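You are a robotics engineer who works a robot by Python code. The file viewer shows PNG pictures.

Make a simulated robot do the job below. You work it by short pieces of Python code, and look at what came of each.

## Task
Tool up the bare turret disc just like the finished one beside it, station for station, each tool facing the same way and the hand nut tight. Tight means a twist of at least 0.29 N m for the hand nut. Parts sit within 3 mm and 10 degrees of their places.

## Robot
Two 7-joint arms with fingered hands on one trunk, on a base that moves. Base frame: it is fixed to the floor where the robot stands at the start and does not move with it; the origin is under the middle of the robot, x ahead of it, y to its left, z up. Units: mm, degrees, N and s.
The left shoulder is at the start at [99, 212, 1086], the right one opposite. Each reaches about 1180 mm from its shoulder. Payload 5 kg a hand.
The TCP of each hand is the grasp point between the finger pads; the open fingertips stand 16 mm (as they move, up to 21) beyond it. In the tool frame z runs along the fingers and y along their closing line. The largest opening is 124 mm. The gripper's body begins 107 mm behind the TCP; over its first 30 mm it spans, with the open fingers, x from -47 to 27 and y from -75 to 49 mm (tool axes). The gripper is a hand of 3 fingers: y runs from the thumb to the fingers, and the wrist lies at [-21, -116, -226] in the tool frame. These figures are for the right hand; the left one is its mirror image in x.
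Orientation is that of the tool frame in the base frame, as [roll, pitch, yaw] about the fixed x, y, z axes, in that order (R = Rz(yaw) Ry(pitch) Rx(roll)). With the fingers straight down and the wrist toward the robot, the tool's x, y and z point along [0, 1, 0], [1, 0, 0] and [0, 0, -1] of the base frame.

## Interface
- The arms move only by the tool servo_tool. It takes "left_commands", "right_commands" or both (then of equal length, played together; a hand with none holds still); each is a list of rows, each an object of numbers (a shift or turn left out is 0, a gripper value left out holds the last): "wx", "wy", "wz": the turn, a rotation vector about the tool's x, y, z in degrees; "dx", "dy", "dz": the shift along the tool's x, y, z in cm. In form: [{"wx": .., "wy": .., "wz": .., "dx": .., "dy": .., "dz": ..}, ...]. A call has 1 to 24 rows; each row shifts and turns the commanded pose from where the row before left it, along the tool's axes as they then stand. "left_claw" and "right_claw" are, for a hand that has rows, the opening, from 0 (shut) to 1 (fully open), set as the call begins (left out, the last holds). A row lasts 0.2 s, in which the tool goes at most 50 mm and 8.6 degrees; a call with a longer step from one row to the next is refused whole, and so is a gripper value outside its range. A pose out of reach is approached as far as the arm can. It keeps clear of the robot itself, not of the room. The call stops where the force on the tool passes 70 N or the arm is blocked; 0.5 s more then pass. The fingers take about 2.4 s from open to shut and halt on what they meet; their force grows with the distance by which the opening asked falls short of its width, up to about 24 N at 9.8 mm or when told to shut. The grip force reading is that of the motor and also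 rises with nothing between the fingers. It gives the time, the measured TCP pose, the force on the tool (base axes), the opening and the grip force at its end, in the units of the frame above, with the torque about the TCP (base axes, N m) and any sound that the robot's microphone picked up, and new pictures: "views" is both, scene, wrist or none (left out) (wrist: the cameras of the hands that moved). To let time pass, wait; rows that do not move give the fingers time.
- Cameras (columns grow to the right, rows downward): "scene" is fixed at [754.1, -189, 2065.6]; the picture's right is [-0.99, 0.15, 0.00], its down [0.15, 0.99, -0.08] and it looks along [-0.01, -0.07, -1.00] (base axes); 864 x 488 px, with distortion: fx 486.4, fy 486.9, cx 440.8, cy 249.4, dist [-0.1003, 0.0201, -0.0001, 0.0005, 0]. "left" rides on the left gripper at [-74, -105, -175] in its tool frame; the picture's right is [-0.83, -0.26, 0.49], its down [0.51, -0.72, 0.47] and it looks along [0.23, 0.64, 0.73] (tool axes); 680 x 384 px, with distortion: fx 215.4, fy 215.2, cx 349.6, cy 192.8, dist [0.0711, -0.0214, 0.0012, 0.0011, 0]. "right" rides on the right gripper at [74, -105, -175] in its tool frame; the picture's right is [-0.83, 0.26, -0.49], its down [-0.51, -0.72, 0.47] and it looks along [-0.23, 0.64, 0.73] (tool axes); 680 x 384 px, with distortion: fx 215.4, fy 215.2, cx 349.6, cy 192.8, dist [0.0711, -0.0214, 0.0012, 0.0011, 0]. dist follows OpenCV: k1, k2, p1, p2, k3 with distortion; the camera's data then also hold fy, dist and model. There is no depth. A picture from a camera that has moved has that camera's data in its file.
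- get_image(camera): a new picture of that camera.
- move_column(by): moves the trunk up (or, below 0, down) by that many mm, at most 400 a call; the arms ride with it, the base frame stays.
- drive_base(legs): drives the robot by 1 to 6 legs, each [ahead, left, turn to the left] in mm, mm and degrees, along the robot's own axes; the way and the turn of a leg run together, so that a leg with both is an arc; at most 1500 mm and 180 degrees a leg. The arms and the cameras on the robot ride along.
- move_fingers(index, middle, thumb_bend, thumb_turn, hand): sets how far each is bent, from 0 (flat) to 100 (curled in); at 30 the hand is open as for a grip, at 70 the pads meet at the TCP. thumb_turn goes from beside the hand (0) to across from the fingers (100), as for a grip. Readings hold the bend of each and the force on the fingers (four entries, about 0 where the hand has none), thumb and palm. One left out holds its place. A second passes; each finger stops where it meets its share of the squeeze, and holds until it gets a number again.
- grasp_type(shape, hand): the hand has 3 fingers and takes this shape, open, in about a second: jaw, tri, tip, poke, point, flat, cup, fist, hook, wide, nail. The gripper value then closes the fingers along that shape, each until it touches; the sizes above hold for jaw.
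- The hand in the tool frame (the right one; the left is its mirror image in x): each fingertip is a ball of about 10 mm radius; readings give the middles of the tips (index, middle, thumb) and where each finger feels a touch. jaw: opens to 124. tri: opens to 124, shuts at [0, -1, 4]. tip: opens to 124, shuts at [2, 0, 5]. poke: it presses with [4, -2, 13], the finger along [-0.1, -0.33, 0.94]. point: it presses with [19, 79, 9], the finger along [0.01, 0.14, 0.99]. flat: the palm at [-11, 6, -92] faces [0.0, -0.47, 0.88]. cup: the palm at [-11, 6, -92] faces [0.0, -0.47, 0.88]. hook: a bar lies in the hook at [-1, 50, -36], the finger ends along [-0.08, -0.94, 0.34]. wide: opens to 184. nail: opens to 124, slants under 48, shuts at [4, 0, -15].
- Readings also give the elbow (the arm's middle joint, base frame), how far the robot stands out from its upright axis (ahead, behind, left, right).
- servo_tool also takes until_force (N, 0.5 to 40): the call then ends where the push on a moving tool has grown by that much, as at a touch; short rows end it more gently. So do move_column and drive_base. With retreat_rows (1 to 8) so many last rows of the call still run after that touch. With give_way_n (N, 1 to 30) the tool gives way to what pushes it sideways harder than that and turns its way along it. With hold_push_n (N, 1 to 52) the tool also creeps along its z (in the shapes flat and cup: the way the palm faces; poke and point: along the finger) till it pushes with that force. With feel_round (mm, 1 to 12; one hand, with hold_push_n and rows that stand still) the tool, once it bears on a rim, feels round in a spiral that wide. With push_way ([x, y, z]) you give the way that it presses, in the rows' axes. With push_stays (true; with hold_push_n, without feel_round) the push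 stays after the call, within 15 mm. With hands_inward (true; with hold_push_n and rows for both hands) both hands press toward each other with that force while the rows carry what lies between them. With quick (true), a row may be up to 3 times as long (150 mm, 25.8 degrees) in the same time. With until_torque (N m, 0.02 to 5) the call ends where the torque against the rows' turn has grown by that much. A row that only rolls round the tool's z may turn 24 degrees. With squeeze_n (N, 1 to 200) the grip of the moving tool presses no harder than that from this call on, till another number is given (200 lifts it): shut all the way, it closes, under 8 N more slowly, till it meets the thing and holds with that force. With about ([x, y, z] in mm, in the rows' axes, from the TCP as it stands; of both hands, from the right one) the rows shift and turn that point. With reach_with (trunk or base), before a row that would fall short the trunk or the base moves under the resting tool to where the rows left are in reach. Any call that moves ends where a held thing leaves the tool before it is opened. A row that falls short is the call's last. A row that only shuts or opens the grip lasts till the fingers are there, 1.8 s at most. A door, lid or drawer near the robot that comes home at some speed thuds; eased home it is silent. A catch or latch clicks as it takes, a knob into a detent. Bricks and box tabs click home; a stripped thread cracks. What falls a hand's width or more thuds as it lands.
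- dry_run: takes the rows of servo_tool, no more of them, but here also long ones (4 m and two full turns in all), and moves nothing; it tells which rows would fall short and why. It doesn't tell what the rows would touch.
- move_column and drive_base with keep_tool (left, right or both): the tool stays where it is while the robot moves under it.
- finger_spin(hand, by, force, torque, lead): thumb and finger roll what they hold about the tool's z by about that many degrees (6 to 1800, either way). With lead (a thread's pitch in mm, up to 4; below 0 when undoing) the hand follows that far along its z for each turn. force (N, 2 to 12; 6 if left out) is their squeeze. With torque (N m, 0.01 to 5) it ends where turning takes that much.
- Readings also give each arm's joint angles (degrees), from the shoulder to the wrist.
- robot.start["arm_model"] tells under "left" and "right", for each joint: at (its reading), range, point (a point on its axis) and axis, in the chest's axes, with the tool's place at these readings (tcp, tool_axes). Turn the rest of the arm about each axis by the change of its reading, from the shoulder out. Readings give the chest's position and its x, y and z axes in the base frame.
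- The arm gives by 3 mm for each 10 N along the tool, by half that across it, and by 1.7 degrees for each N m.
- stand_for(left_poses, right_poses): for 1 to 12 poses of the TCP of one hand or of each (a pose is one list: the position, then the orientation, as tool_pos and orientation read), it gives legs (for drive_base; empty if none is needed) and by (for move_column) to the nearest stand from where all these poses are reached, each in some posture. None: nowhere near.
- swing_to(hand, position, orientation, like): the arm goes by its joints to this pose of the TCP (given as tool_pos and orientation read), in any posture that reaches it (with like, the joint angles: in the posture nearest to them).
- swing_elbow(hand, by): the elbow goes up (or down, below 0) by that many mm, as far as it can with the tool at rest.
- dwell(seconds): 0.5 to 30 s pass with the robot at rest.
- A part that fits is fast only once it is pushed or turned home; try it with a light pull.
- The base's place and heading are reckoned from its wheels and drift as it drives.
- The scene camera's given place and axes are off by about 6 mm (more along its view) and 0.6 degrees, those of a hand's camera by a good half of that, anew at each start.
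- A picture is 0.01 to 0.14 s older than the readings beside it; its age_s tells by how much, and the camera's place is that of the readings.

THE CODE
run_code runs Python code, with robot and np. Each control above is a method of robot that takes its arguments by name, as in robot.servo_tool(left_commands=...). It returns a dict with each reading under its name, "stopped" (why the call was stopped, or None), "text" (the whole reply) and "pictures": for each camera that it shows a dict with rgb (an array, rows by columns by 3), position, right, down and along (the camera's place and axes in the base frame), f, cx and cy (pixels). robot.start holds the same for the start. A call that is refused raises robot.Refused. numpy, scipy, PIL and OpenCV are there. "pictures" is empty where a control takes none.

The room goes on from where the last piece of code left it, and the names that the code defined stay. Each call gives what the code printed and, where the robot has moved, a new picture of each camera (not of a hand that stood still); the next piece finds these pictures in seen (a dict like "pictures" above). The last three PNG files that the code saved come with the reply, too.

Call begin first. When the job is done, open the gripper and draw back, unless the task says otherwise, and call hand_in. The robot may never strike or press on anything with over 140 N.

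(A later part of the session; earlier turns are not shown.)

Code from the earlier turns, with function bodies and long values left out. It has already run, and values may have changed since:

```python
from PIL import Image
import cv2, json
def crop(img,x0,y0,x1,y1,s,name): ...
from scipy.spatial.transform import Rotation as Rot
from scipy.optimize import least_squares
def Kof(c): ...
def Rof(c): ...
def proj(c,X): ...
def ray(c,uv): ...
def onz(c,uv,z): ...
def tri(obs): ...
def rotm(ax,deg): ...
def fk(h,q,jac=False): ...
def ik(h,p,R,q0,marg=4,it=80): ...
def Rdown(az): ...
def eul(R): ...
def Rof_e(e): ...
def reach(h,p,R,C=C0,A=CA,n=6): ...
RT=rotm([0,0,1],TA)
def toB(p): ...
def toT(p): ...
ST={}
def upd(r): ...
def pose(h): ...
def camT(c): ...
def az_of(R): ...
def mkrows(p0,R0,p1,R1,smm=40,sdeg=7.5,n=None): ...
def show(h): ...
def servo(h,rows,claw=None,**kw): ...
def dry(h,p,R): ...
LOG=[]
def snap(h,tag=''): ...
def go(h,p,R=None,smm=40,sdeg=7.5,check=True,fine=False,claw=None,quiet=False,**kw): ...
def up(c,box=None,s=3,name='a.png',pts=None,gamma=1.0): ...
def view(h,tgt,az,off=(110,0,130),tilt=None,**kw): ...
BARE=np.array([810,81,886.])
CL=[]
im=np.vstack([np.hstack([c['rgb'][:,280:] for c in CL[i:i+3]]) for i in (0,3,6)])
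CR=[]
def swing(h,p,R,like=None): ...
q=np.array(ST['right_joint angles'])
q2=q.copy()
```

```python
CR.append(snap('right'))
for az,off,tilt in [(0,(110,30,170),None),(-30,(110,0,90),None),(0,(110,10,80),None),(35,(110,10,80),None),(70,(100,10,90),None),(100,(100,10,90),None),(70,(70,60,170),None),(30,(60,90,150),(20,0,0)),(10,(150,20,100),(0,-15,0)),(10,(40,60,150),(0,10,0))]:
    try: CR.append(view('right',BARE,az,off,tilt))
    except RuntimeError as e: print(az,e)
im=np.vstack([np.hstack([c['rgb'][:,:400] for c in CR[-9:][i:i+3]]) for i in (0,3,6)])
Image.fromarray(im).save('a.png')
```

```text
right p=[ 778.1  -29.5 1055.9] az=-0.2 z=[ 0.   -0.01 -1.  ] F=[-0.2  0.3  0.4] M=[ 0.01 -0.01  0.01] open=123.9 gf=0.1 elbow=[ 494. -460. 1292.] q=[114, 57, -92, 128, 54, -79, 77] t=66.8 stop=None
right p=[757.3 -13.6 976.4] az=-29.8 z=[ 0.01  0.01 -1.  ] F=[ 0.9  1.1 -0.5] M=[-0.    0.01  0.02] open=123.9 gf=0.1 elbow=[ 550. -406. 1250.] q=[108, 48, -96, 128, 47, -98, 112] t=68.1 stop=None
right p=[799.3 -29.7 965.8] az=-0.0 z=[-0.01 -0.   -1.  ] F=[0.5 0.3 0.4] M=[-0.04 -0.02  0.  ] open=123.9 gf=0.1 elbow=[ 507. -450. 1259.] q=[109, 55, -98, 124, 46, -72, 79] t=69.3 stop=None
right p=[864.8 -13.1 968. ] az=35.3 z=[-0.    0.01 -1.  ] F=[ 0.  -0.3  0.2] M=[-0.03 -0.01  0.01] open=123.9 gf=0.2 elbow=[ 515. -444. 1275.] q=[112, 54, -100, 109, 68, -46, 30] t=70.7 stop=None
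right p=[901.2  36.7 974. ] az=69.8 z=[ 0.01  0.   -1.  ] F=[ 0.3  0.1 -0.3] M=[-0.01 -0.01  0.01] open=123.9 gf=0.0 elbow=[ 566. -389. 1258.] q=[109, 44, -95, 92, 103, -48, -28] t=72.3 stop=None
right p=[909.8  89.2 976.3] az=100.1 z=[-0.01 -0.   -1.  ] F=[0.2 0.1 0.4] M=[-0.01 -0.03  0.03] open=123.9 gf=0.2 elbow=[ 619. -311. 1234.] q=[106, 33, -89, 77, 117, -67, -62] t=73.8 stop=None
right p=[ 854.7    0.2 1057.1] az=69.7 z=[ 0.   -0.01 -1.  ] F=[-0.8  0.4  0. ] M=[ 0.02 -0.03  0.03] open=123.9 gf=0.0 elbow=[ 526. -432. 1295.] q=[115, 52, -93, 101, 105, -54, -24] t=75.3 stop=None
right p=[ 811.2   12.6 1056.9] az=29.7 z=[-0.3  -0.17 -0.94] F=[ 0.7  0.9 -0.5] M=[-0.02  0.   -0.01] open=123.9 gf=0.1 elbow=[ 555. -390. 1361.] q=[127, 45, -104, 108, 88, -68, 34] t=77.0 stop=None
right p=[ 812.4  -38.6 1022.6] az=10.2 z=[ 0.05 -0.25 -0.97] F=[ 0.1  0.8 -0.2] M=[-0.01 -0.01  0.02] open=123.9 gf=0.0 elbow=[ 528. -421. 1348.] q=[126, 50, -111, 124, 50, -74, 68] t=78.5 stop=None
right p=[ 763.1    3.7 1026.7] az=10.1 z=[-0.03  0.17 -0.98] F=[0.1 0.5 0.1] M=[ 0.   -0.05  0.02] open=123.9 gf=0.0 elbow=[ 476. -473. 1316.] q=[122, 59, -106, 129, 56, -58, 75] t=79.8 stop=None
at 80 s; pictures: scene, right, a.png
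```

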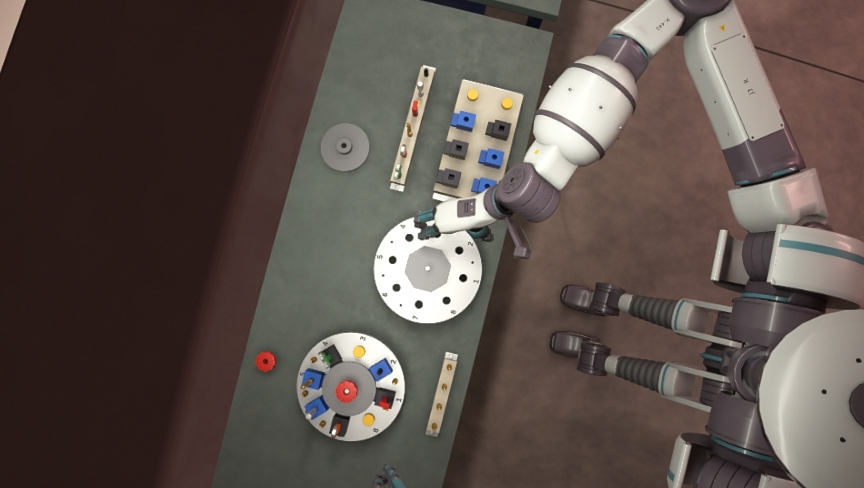

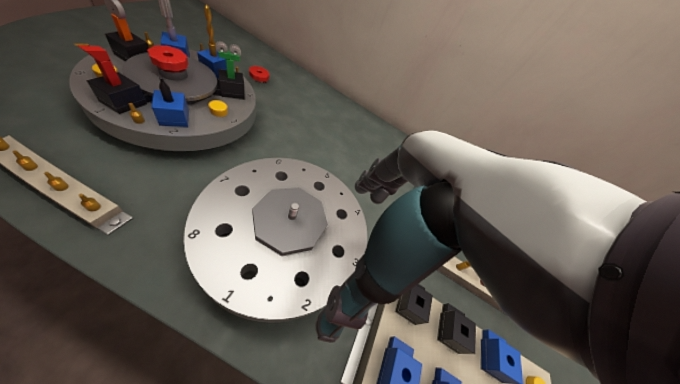

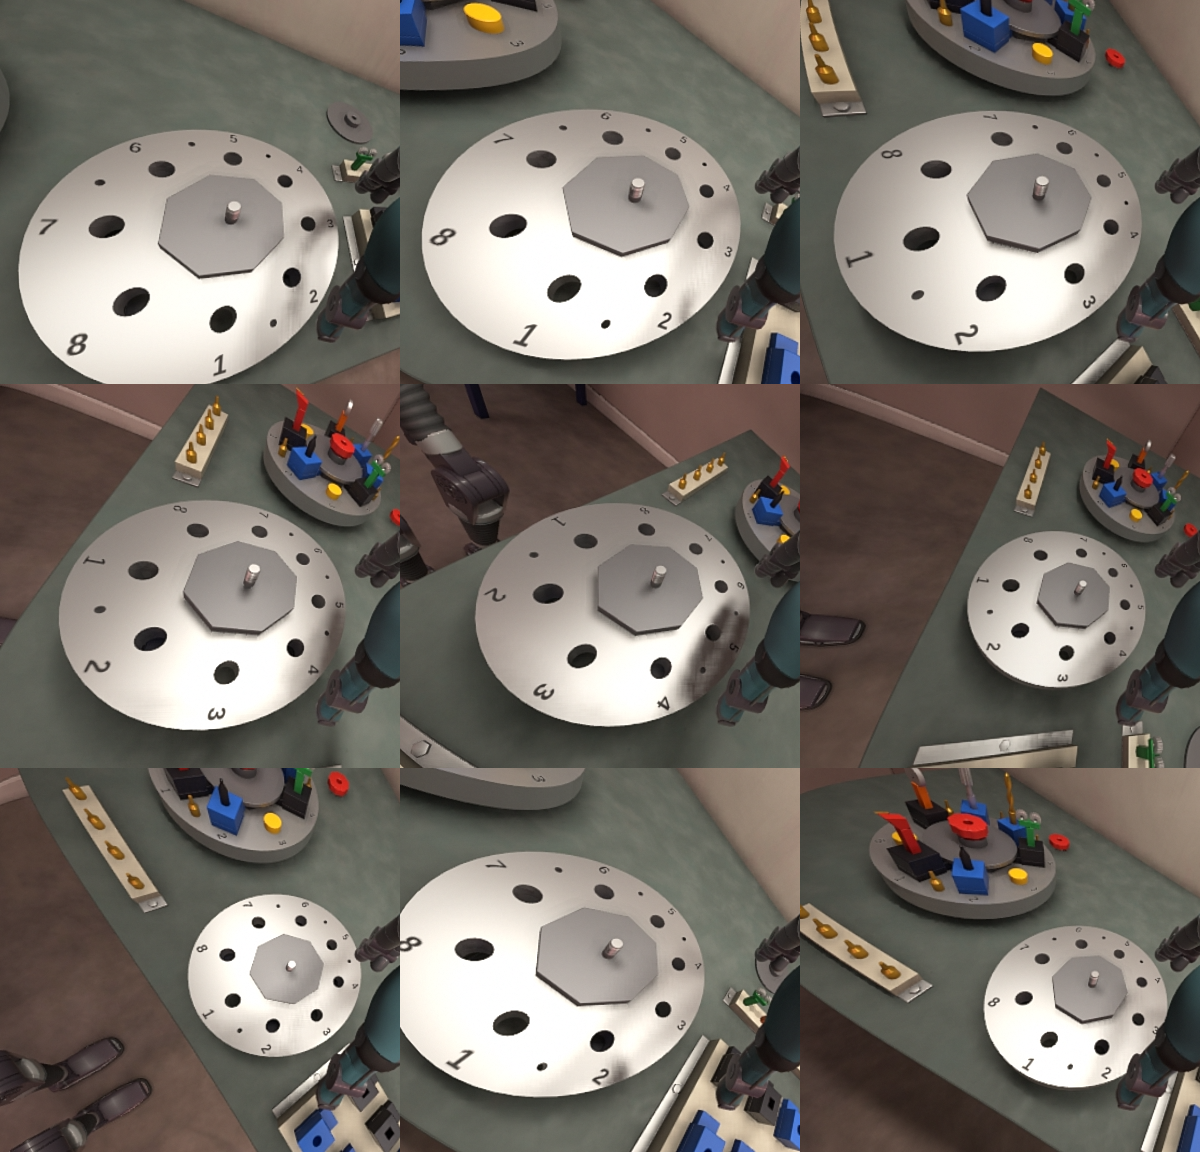

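```python
from scipy.ndimage import map_coordinates, gaussian_filter
def gray(c):
    if 'g' not in c: c['g']=c['rgb'].astype(float).mean(2)
    return c['g']
def samp(c,X,ch=None):
    sh=X.shape[:-1];uv=proj(c,X.reshape(-1,3))
    g=gray(c) if ch is None else ch
    return map_coordinates(g,[uv[:,1],uv[:,0]],order=1,cval=np.nan).reshape(sh)
def ortho(c,cen,half,res=0.5,z=None):
    cen=np.array(cen,float)
    hu,hv=(half,half) if np.isscalar(half) else half
    a=np.arange(hu,-hu-1e-6,-res);b=np.arange(hv,-hv-1e-6,-res)
    U,V=np.meshgrid(a,b,indexing='ij')
    X=np.stack([cen[0]+U,cen[1]+V,np.full_like(U,cen[2])],-1)
    uv=proj(c,X.reshape(-1,3)).reshape(U.shape+(2,)).astype(np.float32)
    return cv2.remap(c['rgb'],uv[...,0],uv[...,1],cv2.INTER_CUBIC)   # up = +u, left = +v
ang=np.linspace(0,2*np.pi,48,endpoint=False);DIR=np.c_[np.cos(ang),np.sin(ang),0*ang]
def findcirc(c,cen,r,search=7,sign=1,ch=None,w=3.0):
    cen=np.array(cen,float)
    if search>0:
        g=np.arange(-search,search+.1,1.0);O=np.array([[a,b,0] for a in g for b in g])
        d=min(2,r*.6)
        s=sign*(samp(c,cen+O[:,None]+DIR[None,::2]*(r+d),ch)-samp(c,cen+O[:,None]+DIR[None,::2]*(r-d),ch))
        s=np.percentile(s,25,axis=1)+s.mean(1)*.5
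        if np.isnan(s).any():return None
        cen=cen+O[np.argmax(s)]
    for it in range(3):
        rr=np.arange(max(r-w,0),r+w+.01,0.2)
        pr=samp(c,cen+DIR[:,None]*rr[None,:,None],ch)
        if np.isnan(pr).any():return None
        gr=np.clip(sign*np.diff(pr,axis=1),0,None)**2;rm=(rr[1:]+rr[:-1])/2
        e=(gr*rm).sum(1)/(gr.sum(1)+1e-9)
        A=np.c_[DIR[:,:2],np.ones(len(e))];wt=np.ones(len(e))
        for k in range(4):
            x=np.linalg.lstsq(A*wt[:,None],e*wt,rcond=None)[0];res=e-A@x;wt=1/np.sqrt(1+(res/0.3)**2)
        cen=cen+np.r_[x[:2],0]
    return cen,x[2],np.sqrt(np.mean(res**2)),np.percentile(sign*(pr[:,-1]-pr[:,0]),10)
for c in (CL[2],CR[8]):
    pass
Image.fromarray(np.hstack([ortho(CL[2],BARE,150),ortho(CR[8],BARE,150)])).save('a.png')
```

```text
at 80 s; pictures: a.png
```

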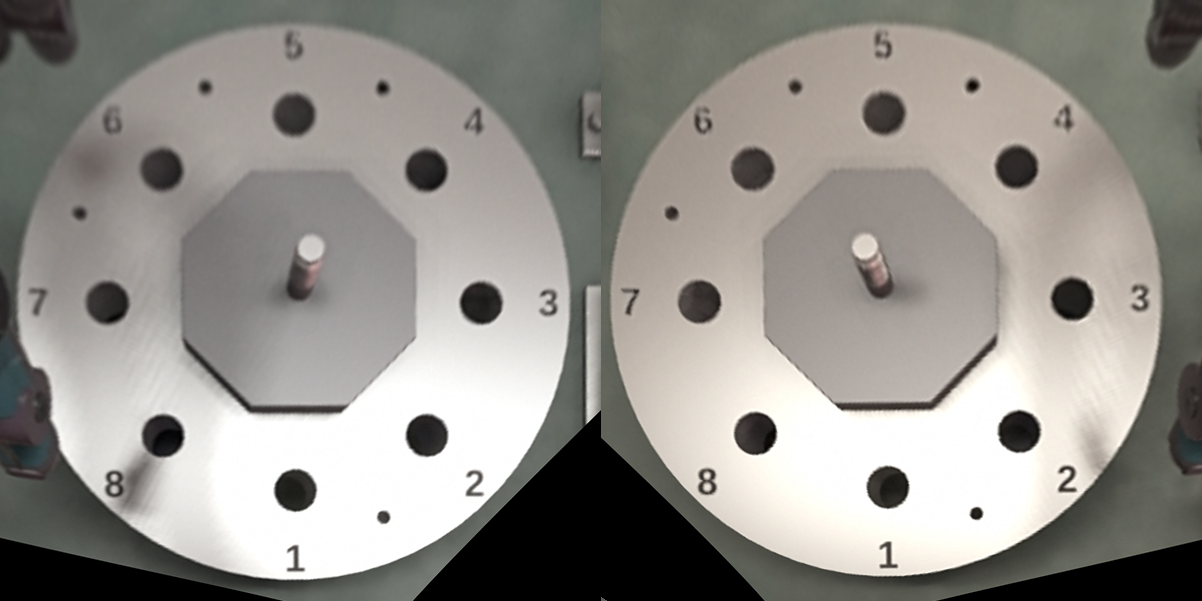

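```python
def holes(D):
    u,v,z,th,R1,R2=D
    o={}
    for k in range(1,9):
        a=np.radians(180+45*(k-1)+th);o[k]=np.array([u+R1*np.cos(a),v+R1*np.sin(a),z])
    for k in (1.5,4.5,5.5,6.5):
        a=np.radians(180+45*(k-1)+th);o[k]=np.array([u+R2*np.cos(a),v+R2*np.sin(a),z])
    return o
HE={'left':np.zeros(6),'right':np.zeros(6)}
def corr(c,x=None):
    if c['h']=='scene':return c
    if x is None:x=HE[c['h']]
    d=dict(c);p,R=c['pose']
    if 'raw' not in c: d['raw']=(c['position'],Rof(c))
    p0,Rc=d['raw']
    d['position']=p0+R@x[:3]
    Rn=Rot.from_rotvec(np.radians(x[3:])).as_matrix()@Rc
    d['right'],d['down'],d['along']=Rn
    return d
D=np.array([810,83,886,0,94,116.])
def detect(search):
    obs=[]
    for c in CL+CR:
        gray(c);cc=corr(c)
        for k,X in holes(D).items():
            big=isinstance(k,int)
            f=findcirc(cc,X,10.5 if big else 3.2,search if big else min(search,5),w=3 if big else 2.8)
            if f is None:continue
            if f[2]<0.45 and f[3]>15 and abs(f[1]-(10.5 if big else 3.2))<1.2: obs.append((c,k,proj(cc,f[0])[0],f[1]))
    return obs
def solve(obs):
    def res(x):
        H=holes(x[12:18]);out=[]
        for c in CL+CR:
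            o=[(k,uv) for cc,k,uv,_ in obs if cc is c]
            if not o:continue
            cc=corr(c,x[:6] if c['h']=='left' else x[6:12])
            out.append((proj(cc,[H[k] for k,_ in o])-np.array([uv for _,uv in o])).ravel())
        return np.concatenate(out+[x[:3]/10,x[6:9]/10])
    s=least_squares(res,np.r_[HE['left'],HE['right'],D],loss='soft_l1',f_scale=0.4)
    return s
for it in range(2):
    obs=detect(7 if it==0 else 2);s=solve(obs)
    HE['left']=s.x[:6];HE['right']=s.x[6:12];D=s.x[12:18]
    print(len(obs),HE,D,'rms',np.sqrt(np.mean(s.fun**2)))
print('sd',np.sqrt(np.diag(np.linalg.inv(s.jac.T@s.jac)))*0.3)
H=holes(D)
for c in CL+CR:
    o=[(k,uv) for cc,k,uv,_ in obs if cc is c]
    e=np.array([onz(corr(c),uv,D[2])-H[k] for k,uv in o])
    print(c['id'],c['h'],len(o),e.mean(0)[:2],e.std(0)[:2])
print(np.median([o[3] for o in obs if isinstance(o[1],int)]),np.median([o[3] for o in obs if not isinstance(o[1],int)]))
```

```text
261 {'left': array([ 5.55,  3.71,  0.74,  0.4 , -0.61,  0.51]), 'right': array([ 3.15,  0.22, -0.65,  0.07, -0.04,  0.11])} [802.94  88.71 900.74   0.55  87.75 108.65] rms 0.511497717715848
298 {'left': array([ 5.65,  3.43,  1.06,  0.39, -0.55,  0.6 ]), 'right': array([ 3.42,  0.25, -0.7 ,  0.06, -0.04,  0.16])} [803.03  88.93 900.68   0.62  87.78 108.7 ] rms 0.5339615299898307
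sd [0.41 0.34 0.36 0.05 0.07 0.06 0.17 0.23 0.32 0.04 0.03 0.04 0.06 0.05 0.31 0.05 0.11 0.14]
7 left 12 [-0.46 -0.11] [0.14 0.16]
8 left 12 [ 0.11 -0.8 ] [0.15 0.16]
9 left 12 [-0.17  0.37] [0.19 0.19]
10 left 12 [-0.73 -0.8 ] [0.17 0.1 ]
11 left 12 [1.28 0.46] [0.26 0.28]
12 left 12 [-0.13 -1.7 ] [0.15 0.12]
13 left 12 [-0.15  0.05] [0.12 0.12]
14 left 12 [0.15 0.  ] [0.21 0.13]
15 left 10 [0.2  0.51] [0.35 0.13]
16 right 12 [ 0.34 -0.52] [0.07 0.14]
17 right 12 [-0.62 -0.14] [0.14 0.04]
18 right 12 [ 0.61 -0.03] [0.22 0.08]
19 right 12 [-0.66 -0.41] [0.09 0.25]
20 right 12 [0.41 0.33] [0.14 0.2 ]
21 right 12 [0.6  0.28] [0.17 0.25]
22 right 12 [-0.64  0.25] [0.1  0.07]
23 right 12 [-1.01 -0.17] [0.09 0.14]
24 right 12 [0.57 0.18] [0.38 0.19]
25 right 12 [-0.2   0.65] [0.23 0.23]
26 right 12 [0.46 1.09] [0.32 0.28]
27 right 12 [ 0.82 -0.53] [0.13 0.17]
28 right 12 [-0.2  -0.45] [0.08 0.09]
29 right 12 [-0.63  0.3 ] [0.2  0.21]
30 right 12 [-0.65  0.32] [0.11 0.18]
31 right 12 [0.47 1.19] [0.18 0.13]
9.893190289145128 2.806058857526213
at 80 s; pictures: none, as the robot has not moved
```

```python
_snap0=snap
def snap(h,tag=''):
    c=_snap0(h,tag);gray(c);c=corr(c);LOG[c['id']]=c;return c
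for i,c in enumerate(LOG): 
    gray(c);LOG[i]=corr(c)
RK=[]
go('right',[763,-100,1030],10)
for tgt,az,off in [((760,-200,890),0,(100,10,100)),((760,-300,890),0,(100,10,100)),((760,-280,890),-40,(100,10,100)),((760,-230,890),50,(90,20,110)),((930,-230,880),50,(90,10,120)),((930,-180,880),0,(90,10,110)),((930,-330,880),0,(90,10,110)),((930,-300,880),-40,(90,20,120))]:
    try: RK.append(view('right',tgt,az,off))
    except RuntimeError as e: print(az,e)
im=np.vstack([np.hstack([c['rgb'][:,:400] for c in RK[i:i+4]]) for i in (0,4)])
Image.fromarray(im).save('a.png')
```

```text
right p=[ 760.8  -99.3 1028.6] az=9.7 z=[ 0.    0.01 -1.  ] F=[-0.2 -0.9  0.6] M=[-0.02  0.    0.01] open=123.9 gf=0.0 elbow=[ 414. -511. 1319.] q=[125, 68, -108, 129, 56, -61, 63] t=81.0 stop=None
right p=[ 751.7 -301.4  990.8] az=0.3 z=[ 0.  0. -1.] F=[0.1 0.  1. ] M=[-0.    0.01  0.  ] open=123.9 gf=0.0 elbow=[ 268. -559. 1282.] q=[122, 87, -109, 123, 59, -54, 48] t=82.7 stop=None
right p=[ 749.3 -399.9  992. ] az=-0.1 z=[-0.01  0.   -1.  ] F=[-0.4  0.7 -0.2] M=[-0.03  0.03 -0.01] open=123.9 gf=0.1 elbow=[ 220. -563. 1274.] q=[120, 93, -105, 115, 68, -50, 32] t=83.7 stop=None
right p=[ 688.  -349.   987.5] az=-40.3 z=[ 0.   -0.01 -1.  ] F=[ 0.4  1.2 -0.1] M=[-0.01  0.03 -0.01] open=123.9 gf=0.1 elbow=[ 242. -561. 1278.] q=[116, 90, -104, 131, 45, -80, 90] t=85.4 stop=None
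right p=[ 816.7 -301.9 1000.1] az=50.5 z=[ 0. -0. -1.] F=[-0.4  0.2  0.4] M=[ 0.01 -0.05  0.01] open=123.9 gf=0.1 elbow=[ 342. -541. 1284.] q=[112, 78, -97, 99, 109, -51, -36] t=88.5 stop=None
right p=[ 992.9 -299.2  998.3] az=50.1 z=[-0. -0. -1.] F=[-0.1  0.3  0.6] M=[-0.01 -0.04 -0.03] open=123.9 gf=0.0 elbow=[ 501. -458. 1274.] q=[112, 56, -97, 67, 119, -56, -48] t=90.1 stop=None
right p=[ 918.4 -265.2  990.7] az=0.0 z=[ 0.    0.01 -1.  ] F=[ 0.3 -0.1 -0.6] M=[-0.01 -0.    0.02] open=123.9 gf=0.1 elbow=[ 428. -503. 1315.] q=[126, 66, -114, 101, 66, -48, 48] t=92.2 stop=None
right p=[ 921.3 -421.5  992.9] az=-0.2 z=[-0.   -0.01 -1.  ] F=[ 0.1  0.2 -0.4] M=[-0.03 -0.   -0.03] open=123.9 gf=0.0 elbow=[ 379. -527. 1306.] q=[126, 72, -114, 89, 80, -43, 24] t=93.5 stop=None
right p=[ 855.  -356.1  998.5] az=-40.2 z=[ 0.    0.01 -1.  ] F=[-0.4  0.5 -0.5] M=[ 0.02 -0.    0.02] open=123.9 gf=0.1 elbow=[ 383. -525. 1313.] q=[127, 72, -114, 108, 53, -72, 86] t=95.2 stop=None
at 95 s; pictures: scene, right, a.png
```

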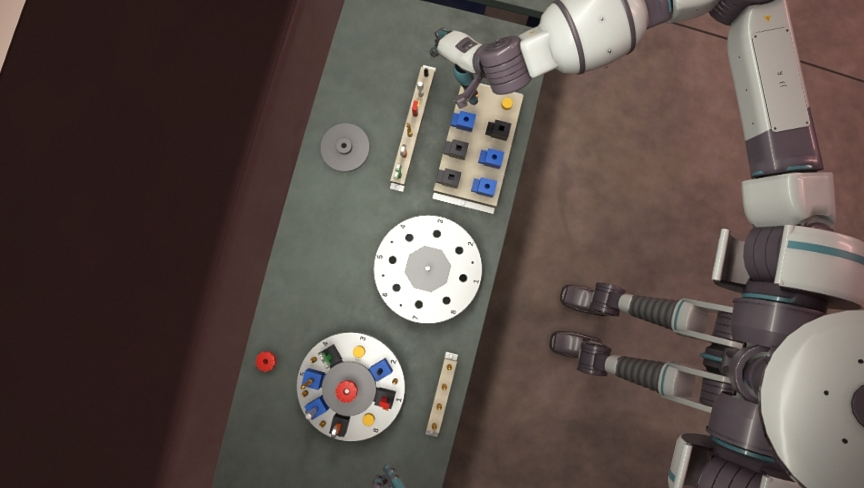

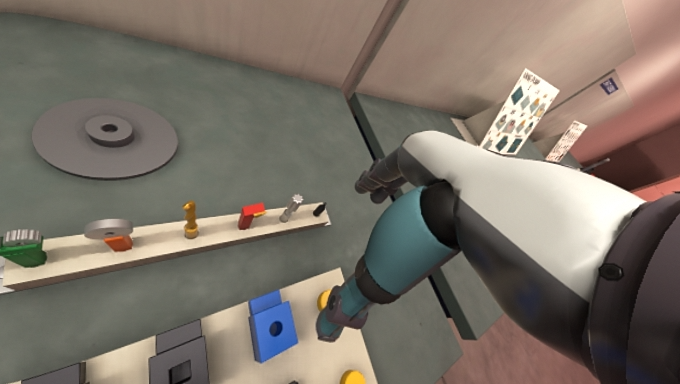

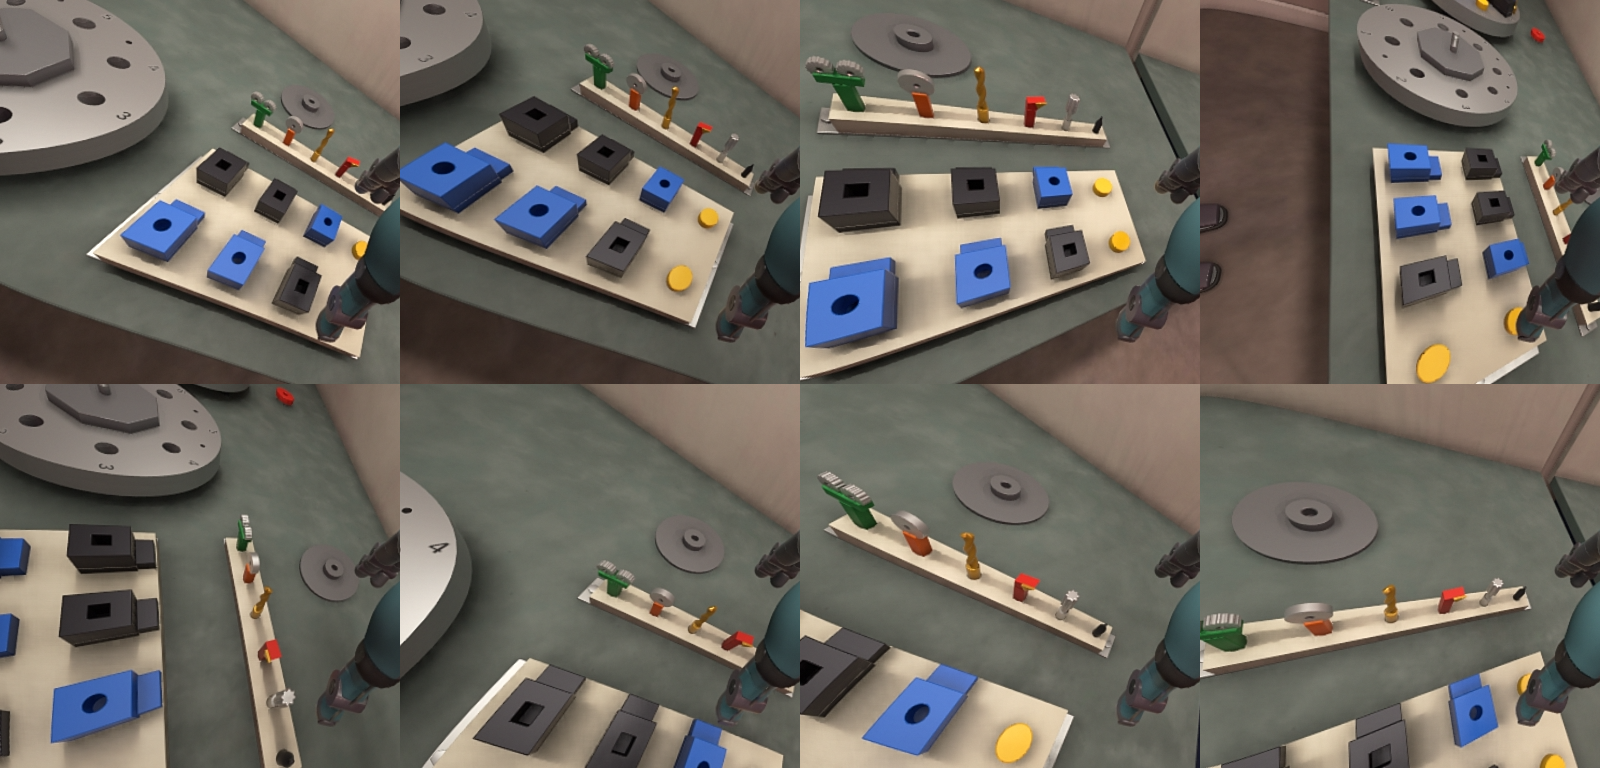

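```python
up(RK[1],(0,40,360,340),4,'a.png');up(RK[2],(0,0,360,384),4,'b.png');up(RK[3],(140,120,380,384),4,'c.png')
```

```text
at 95 s; pictures: a.png, b.png, c.png
```

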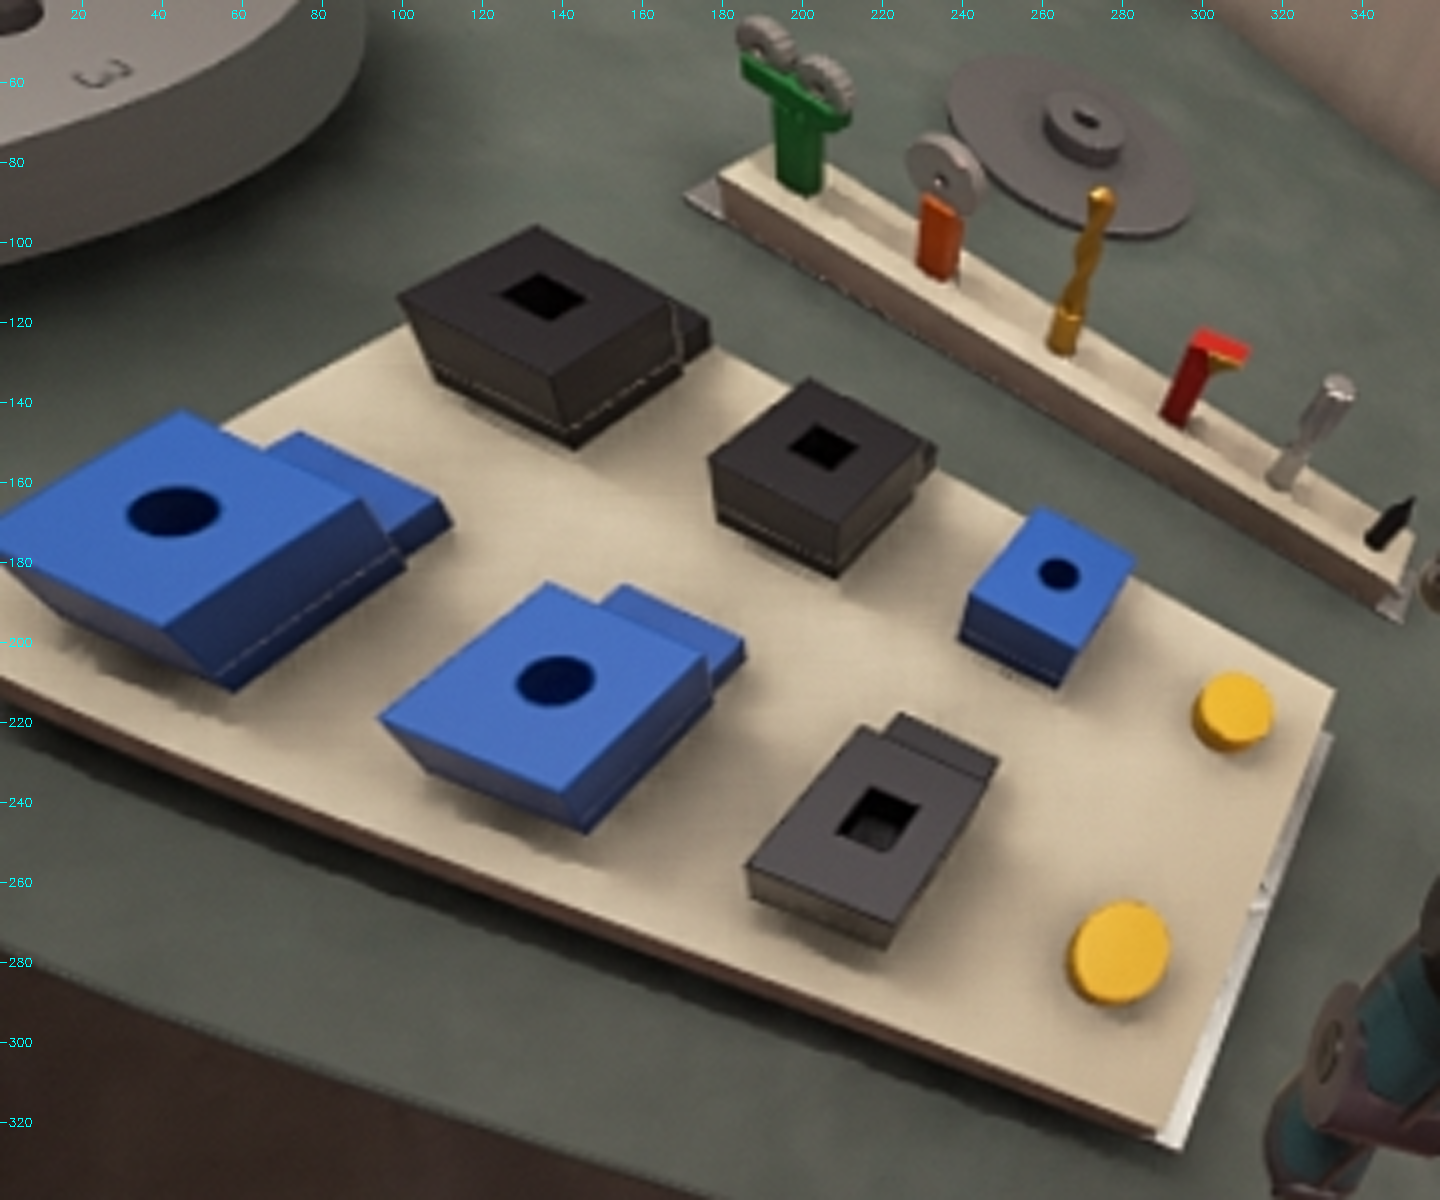

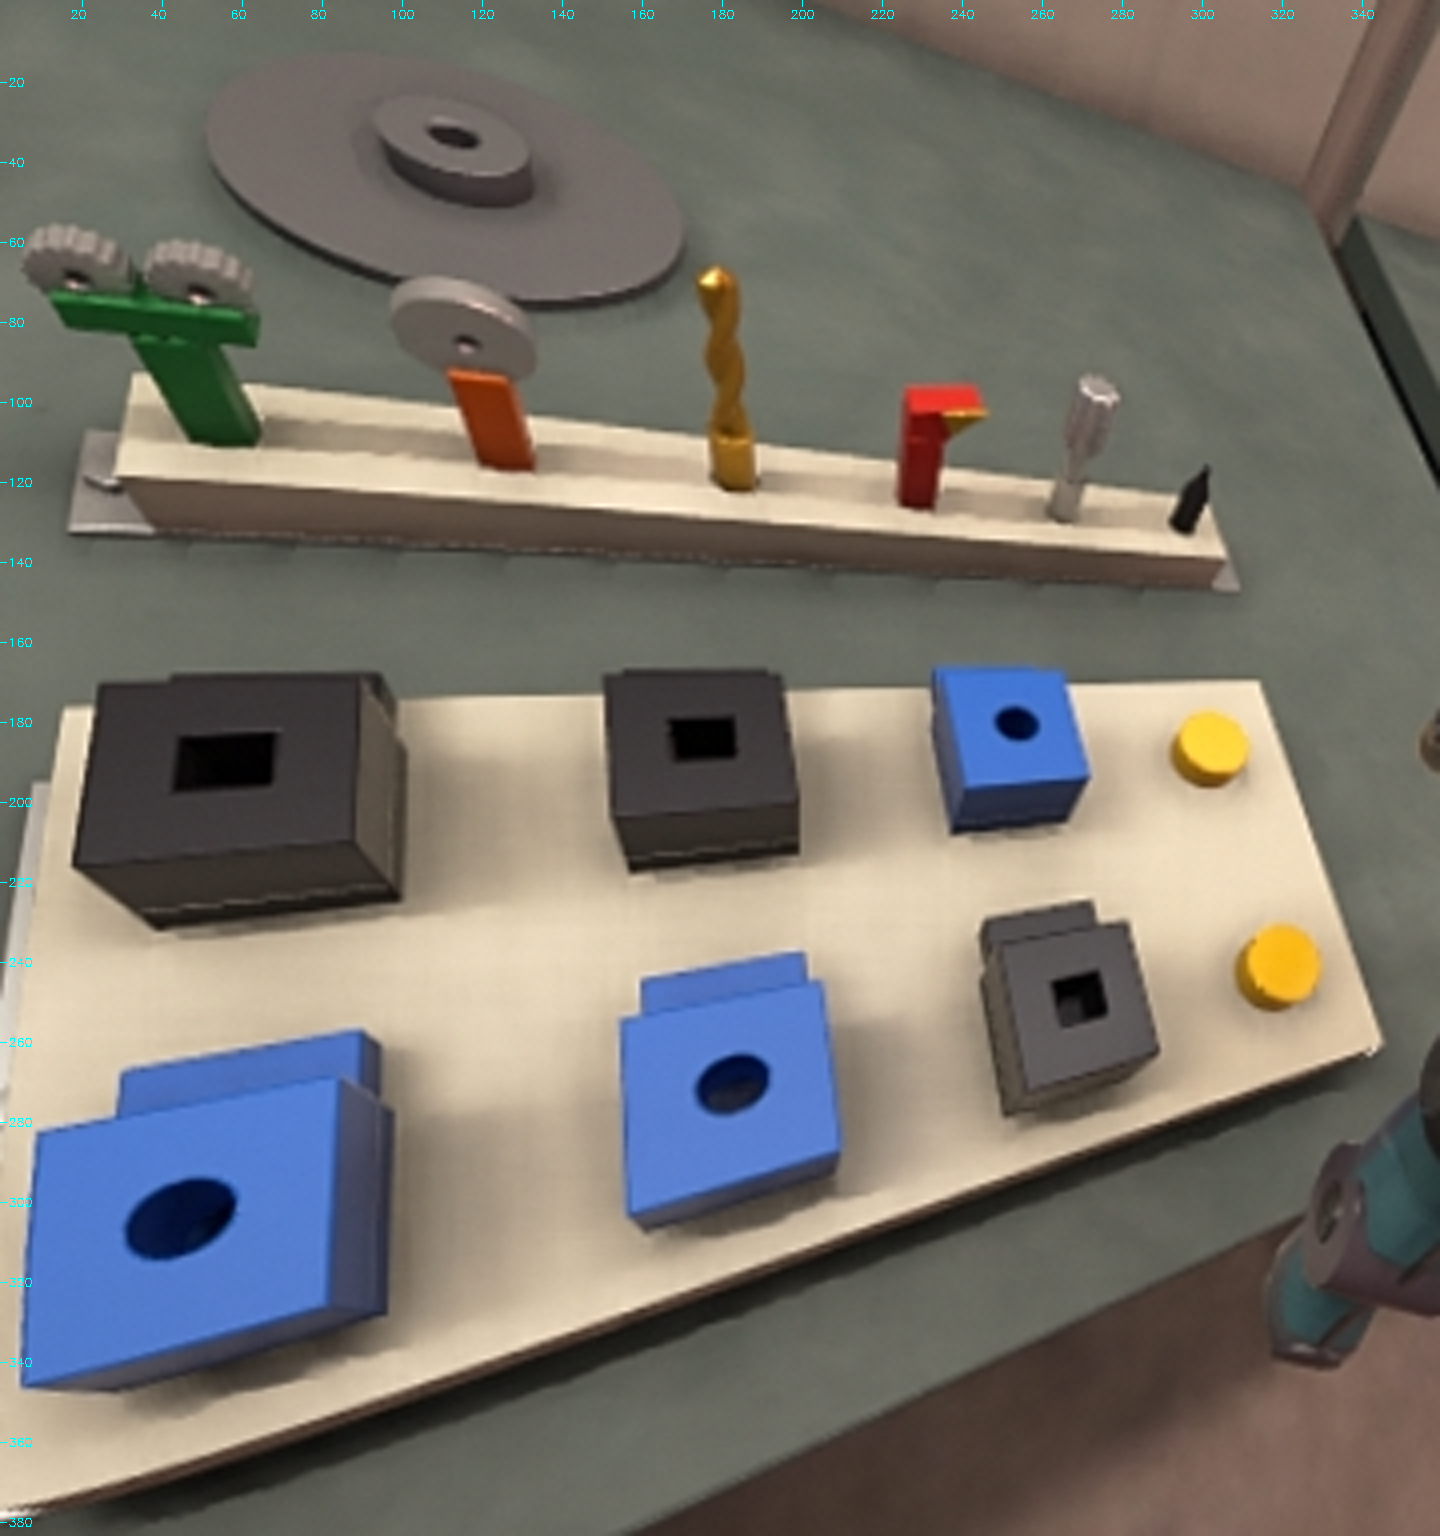

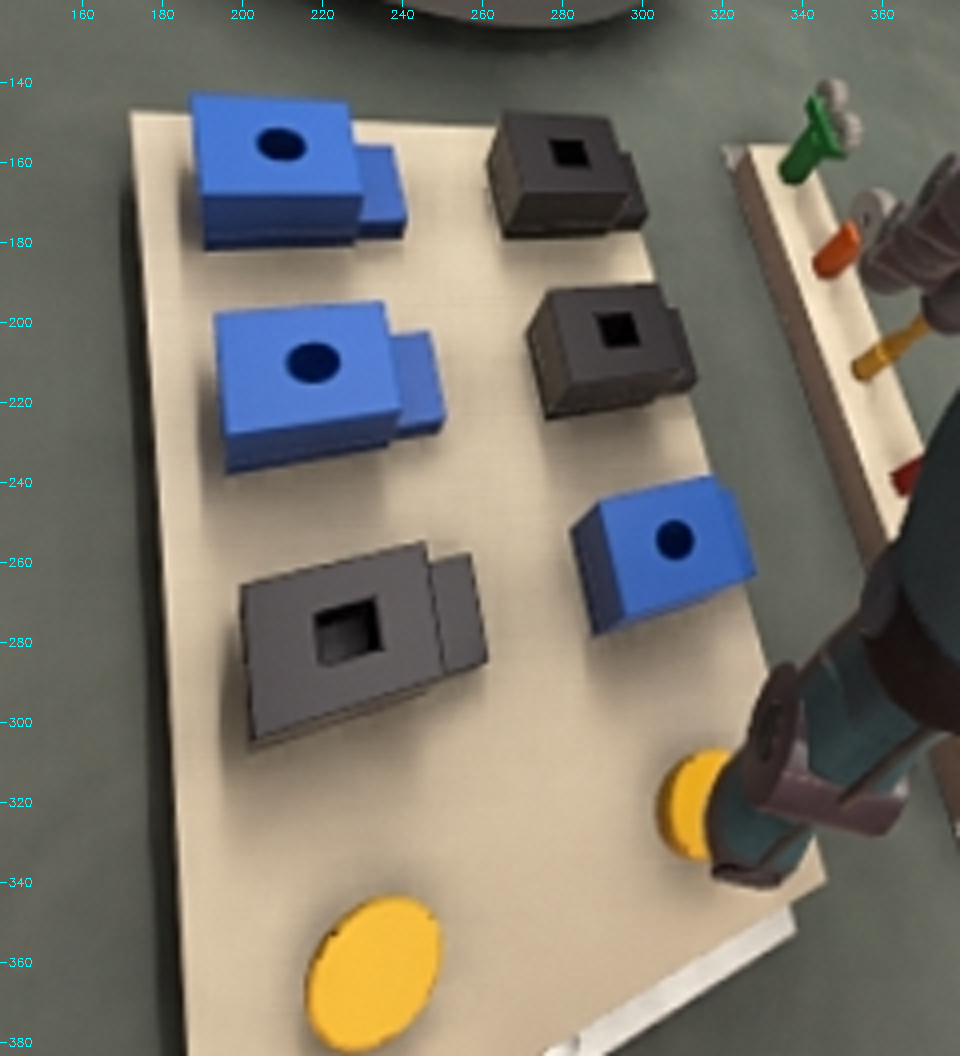

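```python
def A(X,Y):return (RK[1],np.array([X/4-.375,40+Y/4-.375]))
def B(X,Y):return (RK[2],np.array([X/4-.375,Y/4-.375]))
def C(X,Y):return (RK[3],np.array([140+X/4-.375,120+Y/4-.375]))
def T(n,*o):
    X,e=tri(o);print(n,X.round(1),np.abs(e).max());return X
T('bore mid blue',A(555,681),B(732,1084),C(313,362))
T('top near-left',A(378,717),B(630,1214),C(214,314))
T('top near-right',A(557,791),B(841,1152),C(224,433))
T('top far-left',A(548,582),B(621,1019),C(385,301))
T('top far-right',A(706,655),B(821,981),C(402,410))
T('bot near-right',A(587,833),C(226,473))
T('toe top far-left',A(626,583),B(641,979),C(430,332))
T('toe top far-right',A(745,639),B(805,952),C(446,420))
T('toe bot far-right',A(746,656),C(440,433))
T('rack far-right',A(1335,690),B(1259,681))
T('rack near-right',A(1157,1130),B(1383,1043))
T('plug far',A(1235,707),B(1210,745))
T('plug near',A(1123,948),B(1282,962),C(374,973))
for n,a,b,c in [('b1',(174,511),(181,1218),(281,144)),('k1',(543,297),(225,761),(570,153)),('k2',(823,447),(703,738),(618,329)),('b3',(1059,574),(1017,723),(675,540)),('k3',(878,819),(1079,999),(348,632))]:
    T(n,A(*a),B(*b),C(*c))
T('drill tip',A(1101,190),B(716,272))
T('reamer top',A(1340,388),B(1099,388))
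T('cdrill tip',A(1415,497),B(1208,466))
T('wheel hub',A(941,181),B(466,345))
T('trk near-left top',A(720,175),B(116,476))
T('trk near-right top',A(1400,588),B(1228,557))
T('clamp hole',A(1086,120),B(452,137))
T('red top',A(1222,345),B(943,399))
```

```text
bore mid blue [ 715.2 -216.3  908.6] 1.1
top near-left [ 694.1 -199.4  909.6] 1.1
top near-right [ 694.  -234.5  909.8] 0.9
top far-left [ 735.  -198.6  909. ] 1.3
top far-right [ 735.4 -234.2  907.5] 1.0
bot near-right [ 693.8 -235.5  878.7] 1.0
toe top far-left [ 750.6 -200.5  887.6] 1.0
toe top far-right [ 750.2 -232.2  888.7] 0.6
toe bot far-right [ 750.7 -231.5  874.9] 0.4
rack far-right [ 844.5 -402.6  873.1] 0.2
rack near-right [ 681.1 -401.5  876.5] 0.9
plug far [ 809.8 -366.8  881. ] 0.2
plug near [ 717.1 -367.2  885.4] 1.3
b1 [ 714.3 -142.   909.7] 1.5
k1 [ 804.1 -141.1  909.6] 1.3
k2 [ 804.6 -215.8  910. ] 1.0
b3 [ 806.3 -290.7  908.7] 0.7
k3 [ 716.1 -291.6  907.4] 0.6
drill tip [ 933.2 -229.5  949.1] 0.7
reamer top [ 937.4 -339.9  932.9] 0.6
cdrill tip [ 940.7 -396.1  901.3] 0.1
wheel hub [ 932.3 -174.2  910. ] 0.5
trk near-left top [ 918.4 -101.2  862.4] 0.8
trk near-right top [ 927.3 -418.3  857.7] 0.3
clamp hole [1093.5 -160.4  858.7] 0.4
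red top [ 939.2 -289.9  914.2] 0.2
at 95 s; pictures: none, as the robot has not moved
```

```python
go('right',[800,-250,1060],0)
go('right',[760,-20,1060],0)
go('left',[700,330,1150],-30)
Rl=Rdown(-50)@Rot.from_rotvec(np.radians([30,0,0])).as_matrix()
go('left',[700,170,1120],Rl)
print(proj(snap('left'),[760,-20,1060]))
def tips(h):return np.array(ST[h+'_fingertips'])
def grip(h,o,n=3,**kw):
    return servo(h,[{}]*n,claw=o,**kw)
ims=[]
for sh in ('jaw','tri','tip','nail'):
    upd(robot.grasp_type(shape=sh,hand='right'))
    for o in (0.6,0.45,0.3,0.2,0.1):
        grip('right',o)
        print(sh,o,ST['right_opening'],ST['right_fingertips'],ST['right_bend'],ST['right_gripper_force'])
        if o==0.3:
            a=snap('left');b=snap('right');u,v=proj(a,[760,-20,1100])[0]
            ims.append(np.vstack([up(a,(u-70,v-70,u+70,v+70),3,None)[:415,:415],up(b,(280,150,420,290),3,None)[:415,:415]]))
Image.fromarray(np.hstack(ims)).save('a.png')
```

```text
right p=[ 801.9 -249.4 1061.8] az=0.5 z=[-0.01 -0.   -1.  ] F=[-0.4 -0.5  0.2] M=[0.01 0.02 0.02] open=123.9 gf=0.1 elbow=[ 338. -542. 1314.] q=[132, 78, -111, 120, 65, -60, 50] t=97.0 stop=None
right p=[ 758.9  -20.5 1058.9] az=-0.1 z=[ 0. -0. -1.] F=[-0.3  0.8 -0.6] M=[ 0.02 -0.02  0.01] open=123.9 gf=0.0 elbow=[ 499. -451. 1360.] q=[129, 55, -109, 131, 56, -73, 84] t=98.7 stop=None
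left p=[ 700.3  324.9 1149.7] az=-29.5 z=[-0.    0.01 -1.  ] F=[-0.7  0.   0.1] M=[-0.02  0.01  0.01] open=124.0 gf=0.1 elbow=[ 367.  772. 1391.] q=[146, 67, -113, 133, 82, -57, 39] t=100.2 stop=None
left p=[ 700.1  172.5 1118. ] az=-50.3 z=[-0.32  0.38 -0.87] F=[0.6 0.8 1.4] M=[-0.03 -0.04  0.  ] open=124.0 gf=0.0 elbow=[ 563.  579. 1460.] q=[139, 33, -110, 113, 106, -70, 23] t=102.5 stop=None
[[345.49  71.98]]
jaw 0.6 74.7 [[7.8, 47.2, 5.6], [-14.7, 47.1, 5.4], [0.3, -47.8, 3.7]] [46.0, 46.0, 46.0, 100.0] 0.0
jaw 0.45 56.4 [[7.9, 36.9, 5.1], [-15.6, 37.5, 4.1], [-0.1, -37.5, 3.4]] [52.0, 52.0, 51.0, 100.0] 0.1
jaw 0.3 38.3 [[7.9, 26.4, 3.9], [-16.4, 28.7, 4.3], [0.3, -28.9, 3.7]] [59.0, 58.0, 57.0, 100.0] 0.0
jaw 0.2 26.7 [[7.8, 22.2, 5.1], [-16.1, 22.0, 4.3], [-0.3, -23.0, 3.0]] [62.0, 62.0, 61.0, 100.0] 0.1
jaw 0.1 11.3 [[9.1, 14.8, 5.1], [-16.1, 16.3, 4.8], [-0.5, -16.5, 4.0]] [67.0, 66.0, 67.0, 100.0] 0.1
tri 0.6 74.4 [[12.2, 46.6, 5.1], [-12.4, 46.9, 5.1], [0.4, -47.7, 4.0]] [46.0, 46.0, 46.0, 100.0] 0.0
tri 0.45 55.5 [[12.2, 37.2, 4.5], [-11.5, 37.0, 6.1], [-0.1, -38.0, 3.8]] [52.0, 52.0, 52.0, 100.0] 0.1
tri 0.3 37.9 [[11.5, 28.6, 5.0], [-11.9, 27.6, 4.3], [-0.5, -28.8, 2.8]] [58.0, 58.0, 57.0, 100.0] 0.0
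tri 0.2 24.1 [[12.2, 21.8, 5.1], [-11.7, 22.6, 5.1], [-1.0, -23.2, 3.8]] [62.0, 62.0, 63.0, 100.0] 0.0
tri 0.1 10.6 [[12.3, 15.9, 4.7], [-12.2, 15.7, 4.3], [0.4, -16.3, 4.4]] [66.0, 65.0, 67.0, 100.0] 0.0
tip 0.6 76.5 [[0.6, 46.9, 5.5], [-12.7, -4.0, -57.3], [-0.1, -47.5, 4.0]] [45.0, 93.0, 46.0, 100.0] 0.3
tip 0.45 54.6 [[0.0, 38.2, 4.7], [-12.7, -4.0, -57.3], [-0.3, -38.9, 3.3]] [51.0, 93.0, 53.0, 100.0] 0.0
tip 0.3 34.2 [[0.9, 28.5, 5.2], [-13.0, -4.4, -55.9], [0.0, -29.7, 3.5]] [57.0, 93.0, 59.0, 100.0] 0.1
tip 0.2 24.8 [[2.0, 21.9, 5.3], [-13.0, -3.2, -56.9], [0.0, -23.2, 3.0]] [61.0, 93.0, 62.0, 100.0] 0.0
tip 0.1 11.0 [[2.2, 14.1, 4.8], [-13.0, -3.2, -56.9], [-0.3, -16.9, 4.6]] [65.0, 93.0, 67.0, 100.0] 0.0
nail 0.6 75.7 [[-0.1, 46.8, 5.1], [-11.2, -4.7, -55.2], [-0.1, -48.9, 3.9]] [45.0, 93.0, 46.0, 100.0] 0.1
nail 0.45 55.6 [[2.4, 38.9, -8.0], [-11.2, -4.7, -55.2], [1.8, -38.1, -9.9]] [57.0, 93.0, 43.0, 100.0] 0.0
nail 0.3 38.0 [[4.3, 28.7, -15.2], [-12.6, -3.9, -56.5], [2.0, -29.1, -15.6]] [69.0, 93.0, 50.0, 100.0] 0.1
nail 0.2 26.1 [[4.8, 22.0, -15.1], [-13.0, -4.0, -57.0], [3.5, -23.0, -17.2]] [72.0, 93.0, 50.0, 100.0] 0.1
nail 0.1 12.3 [[4.3, 16.3, -14.0], [-13.0, -4.0, -57.0], [2.8, -17.2, -15.3]] [73.0, 93.0, 50.0, 100.0] 0.0
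at 137 s; pictures: scene, right, left, a.png
```

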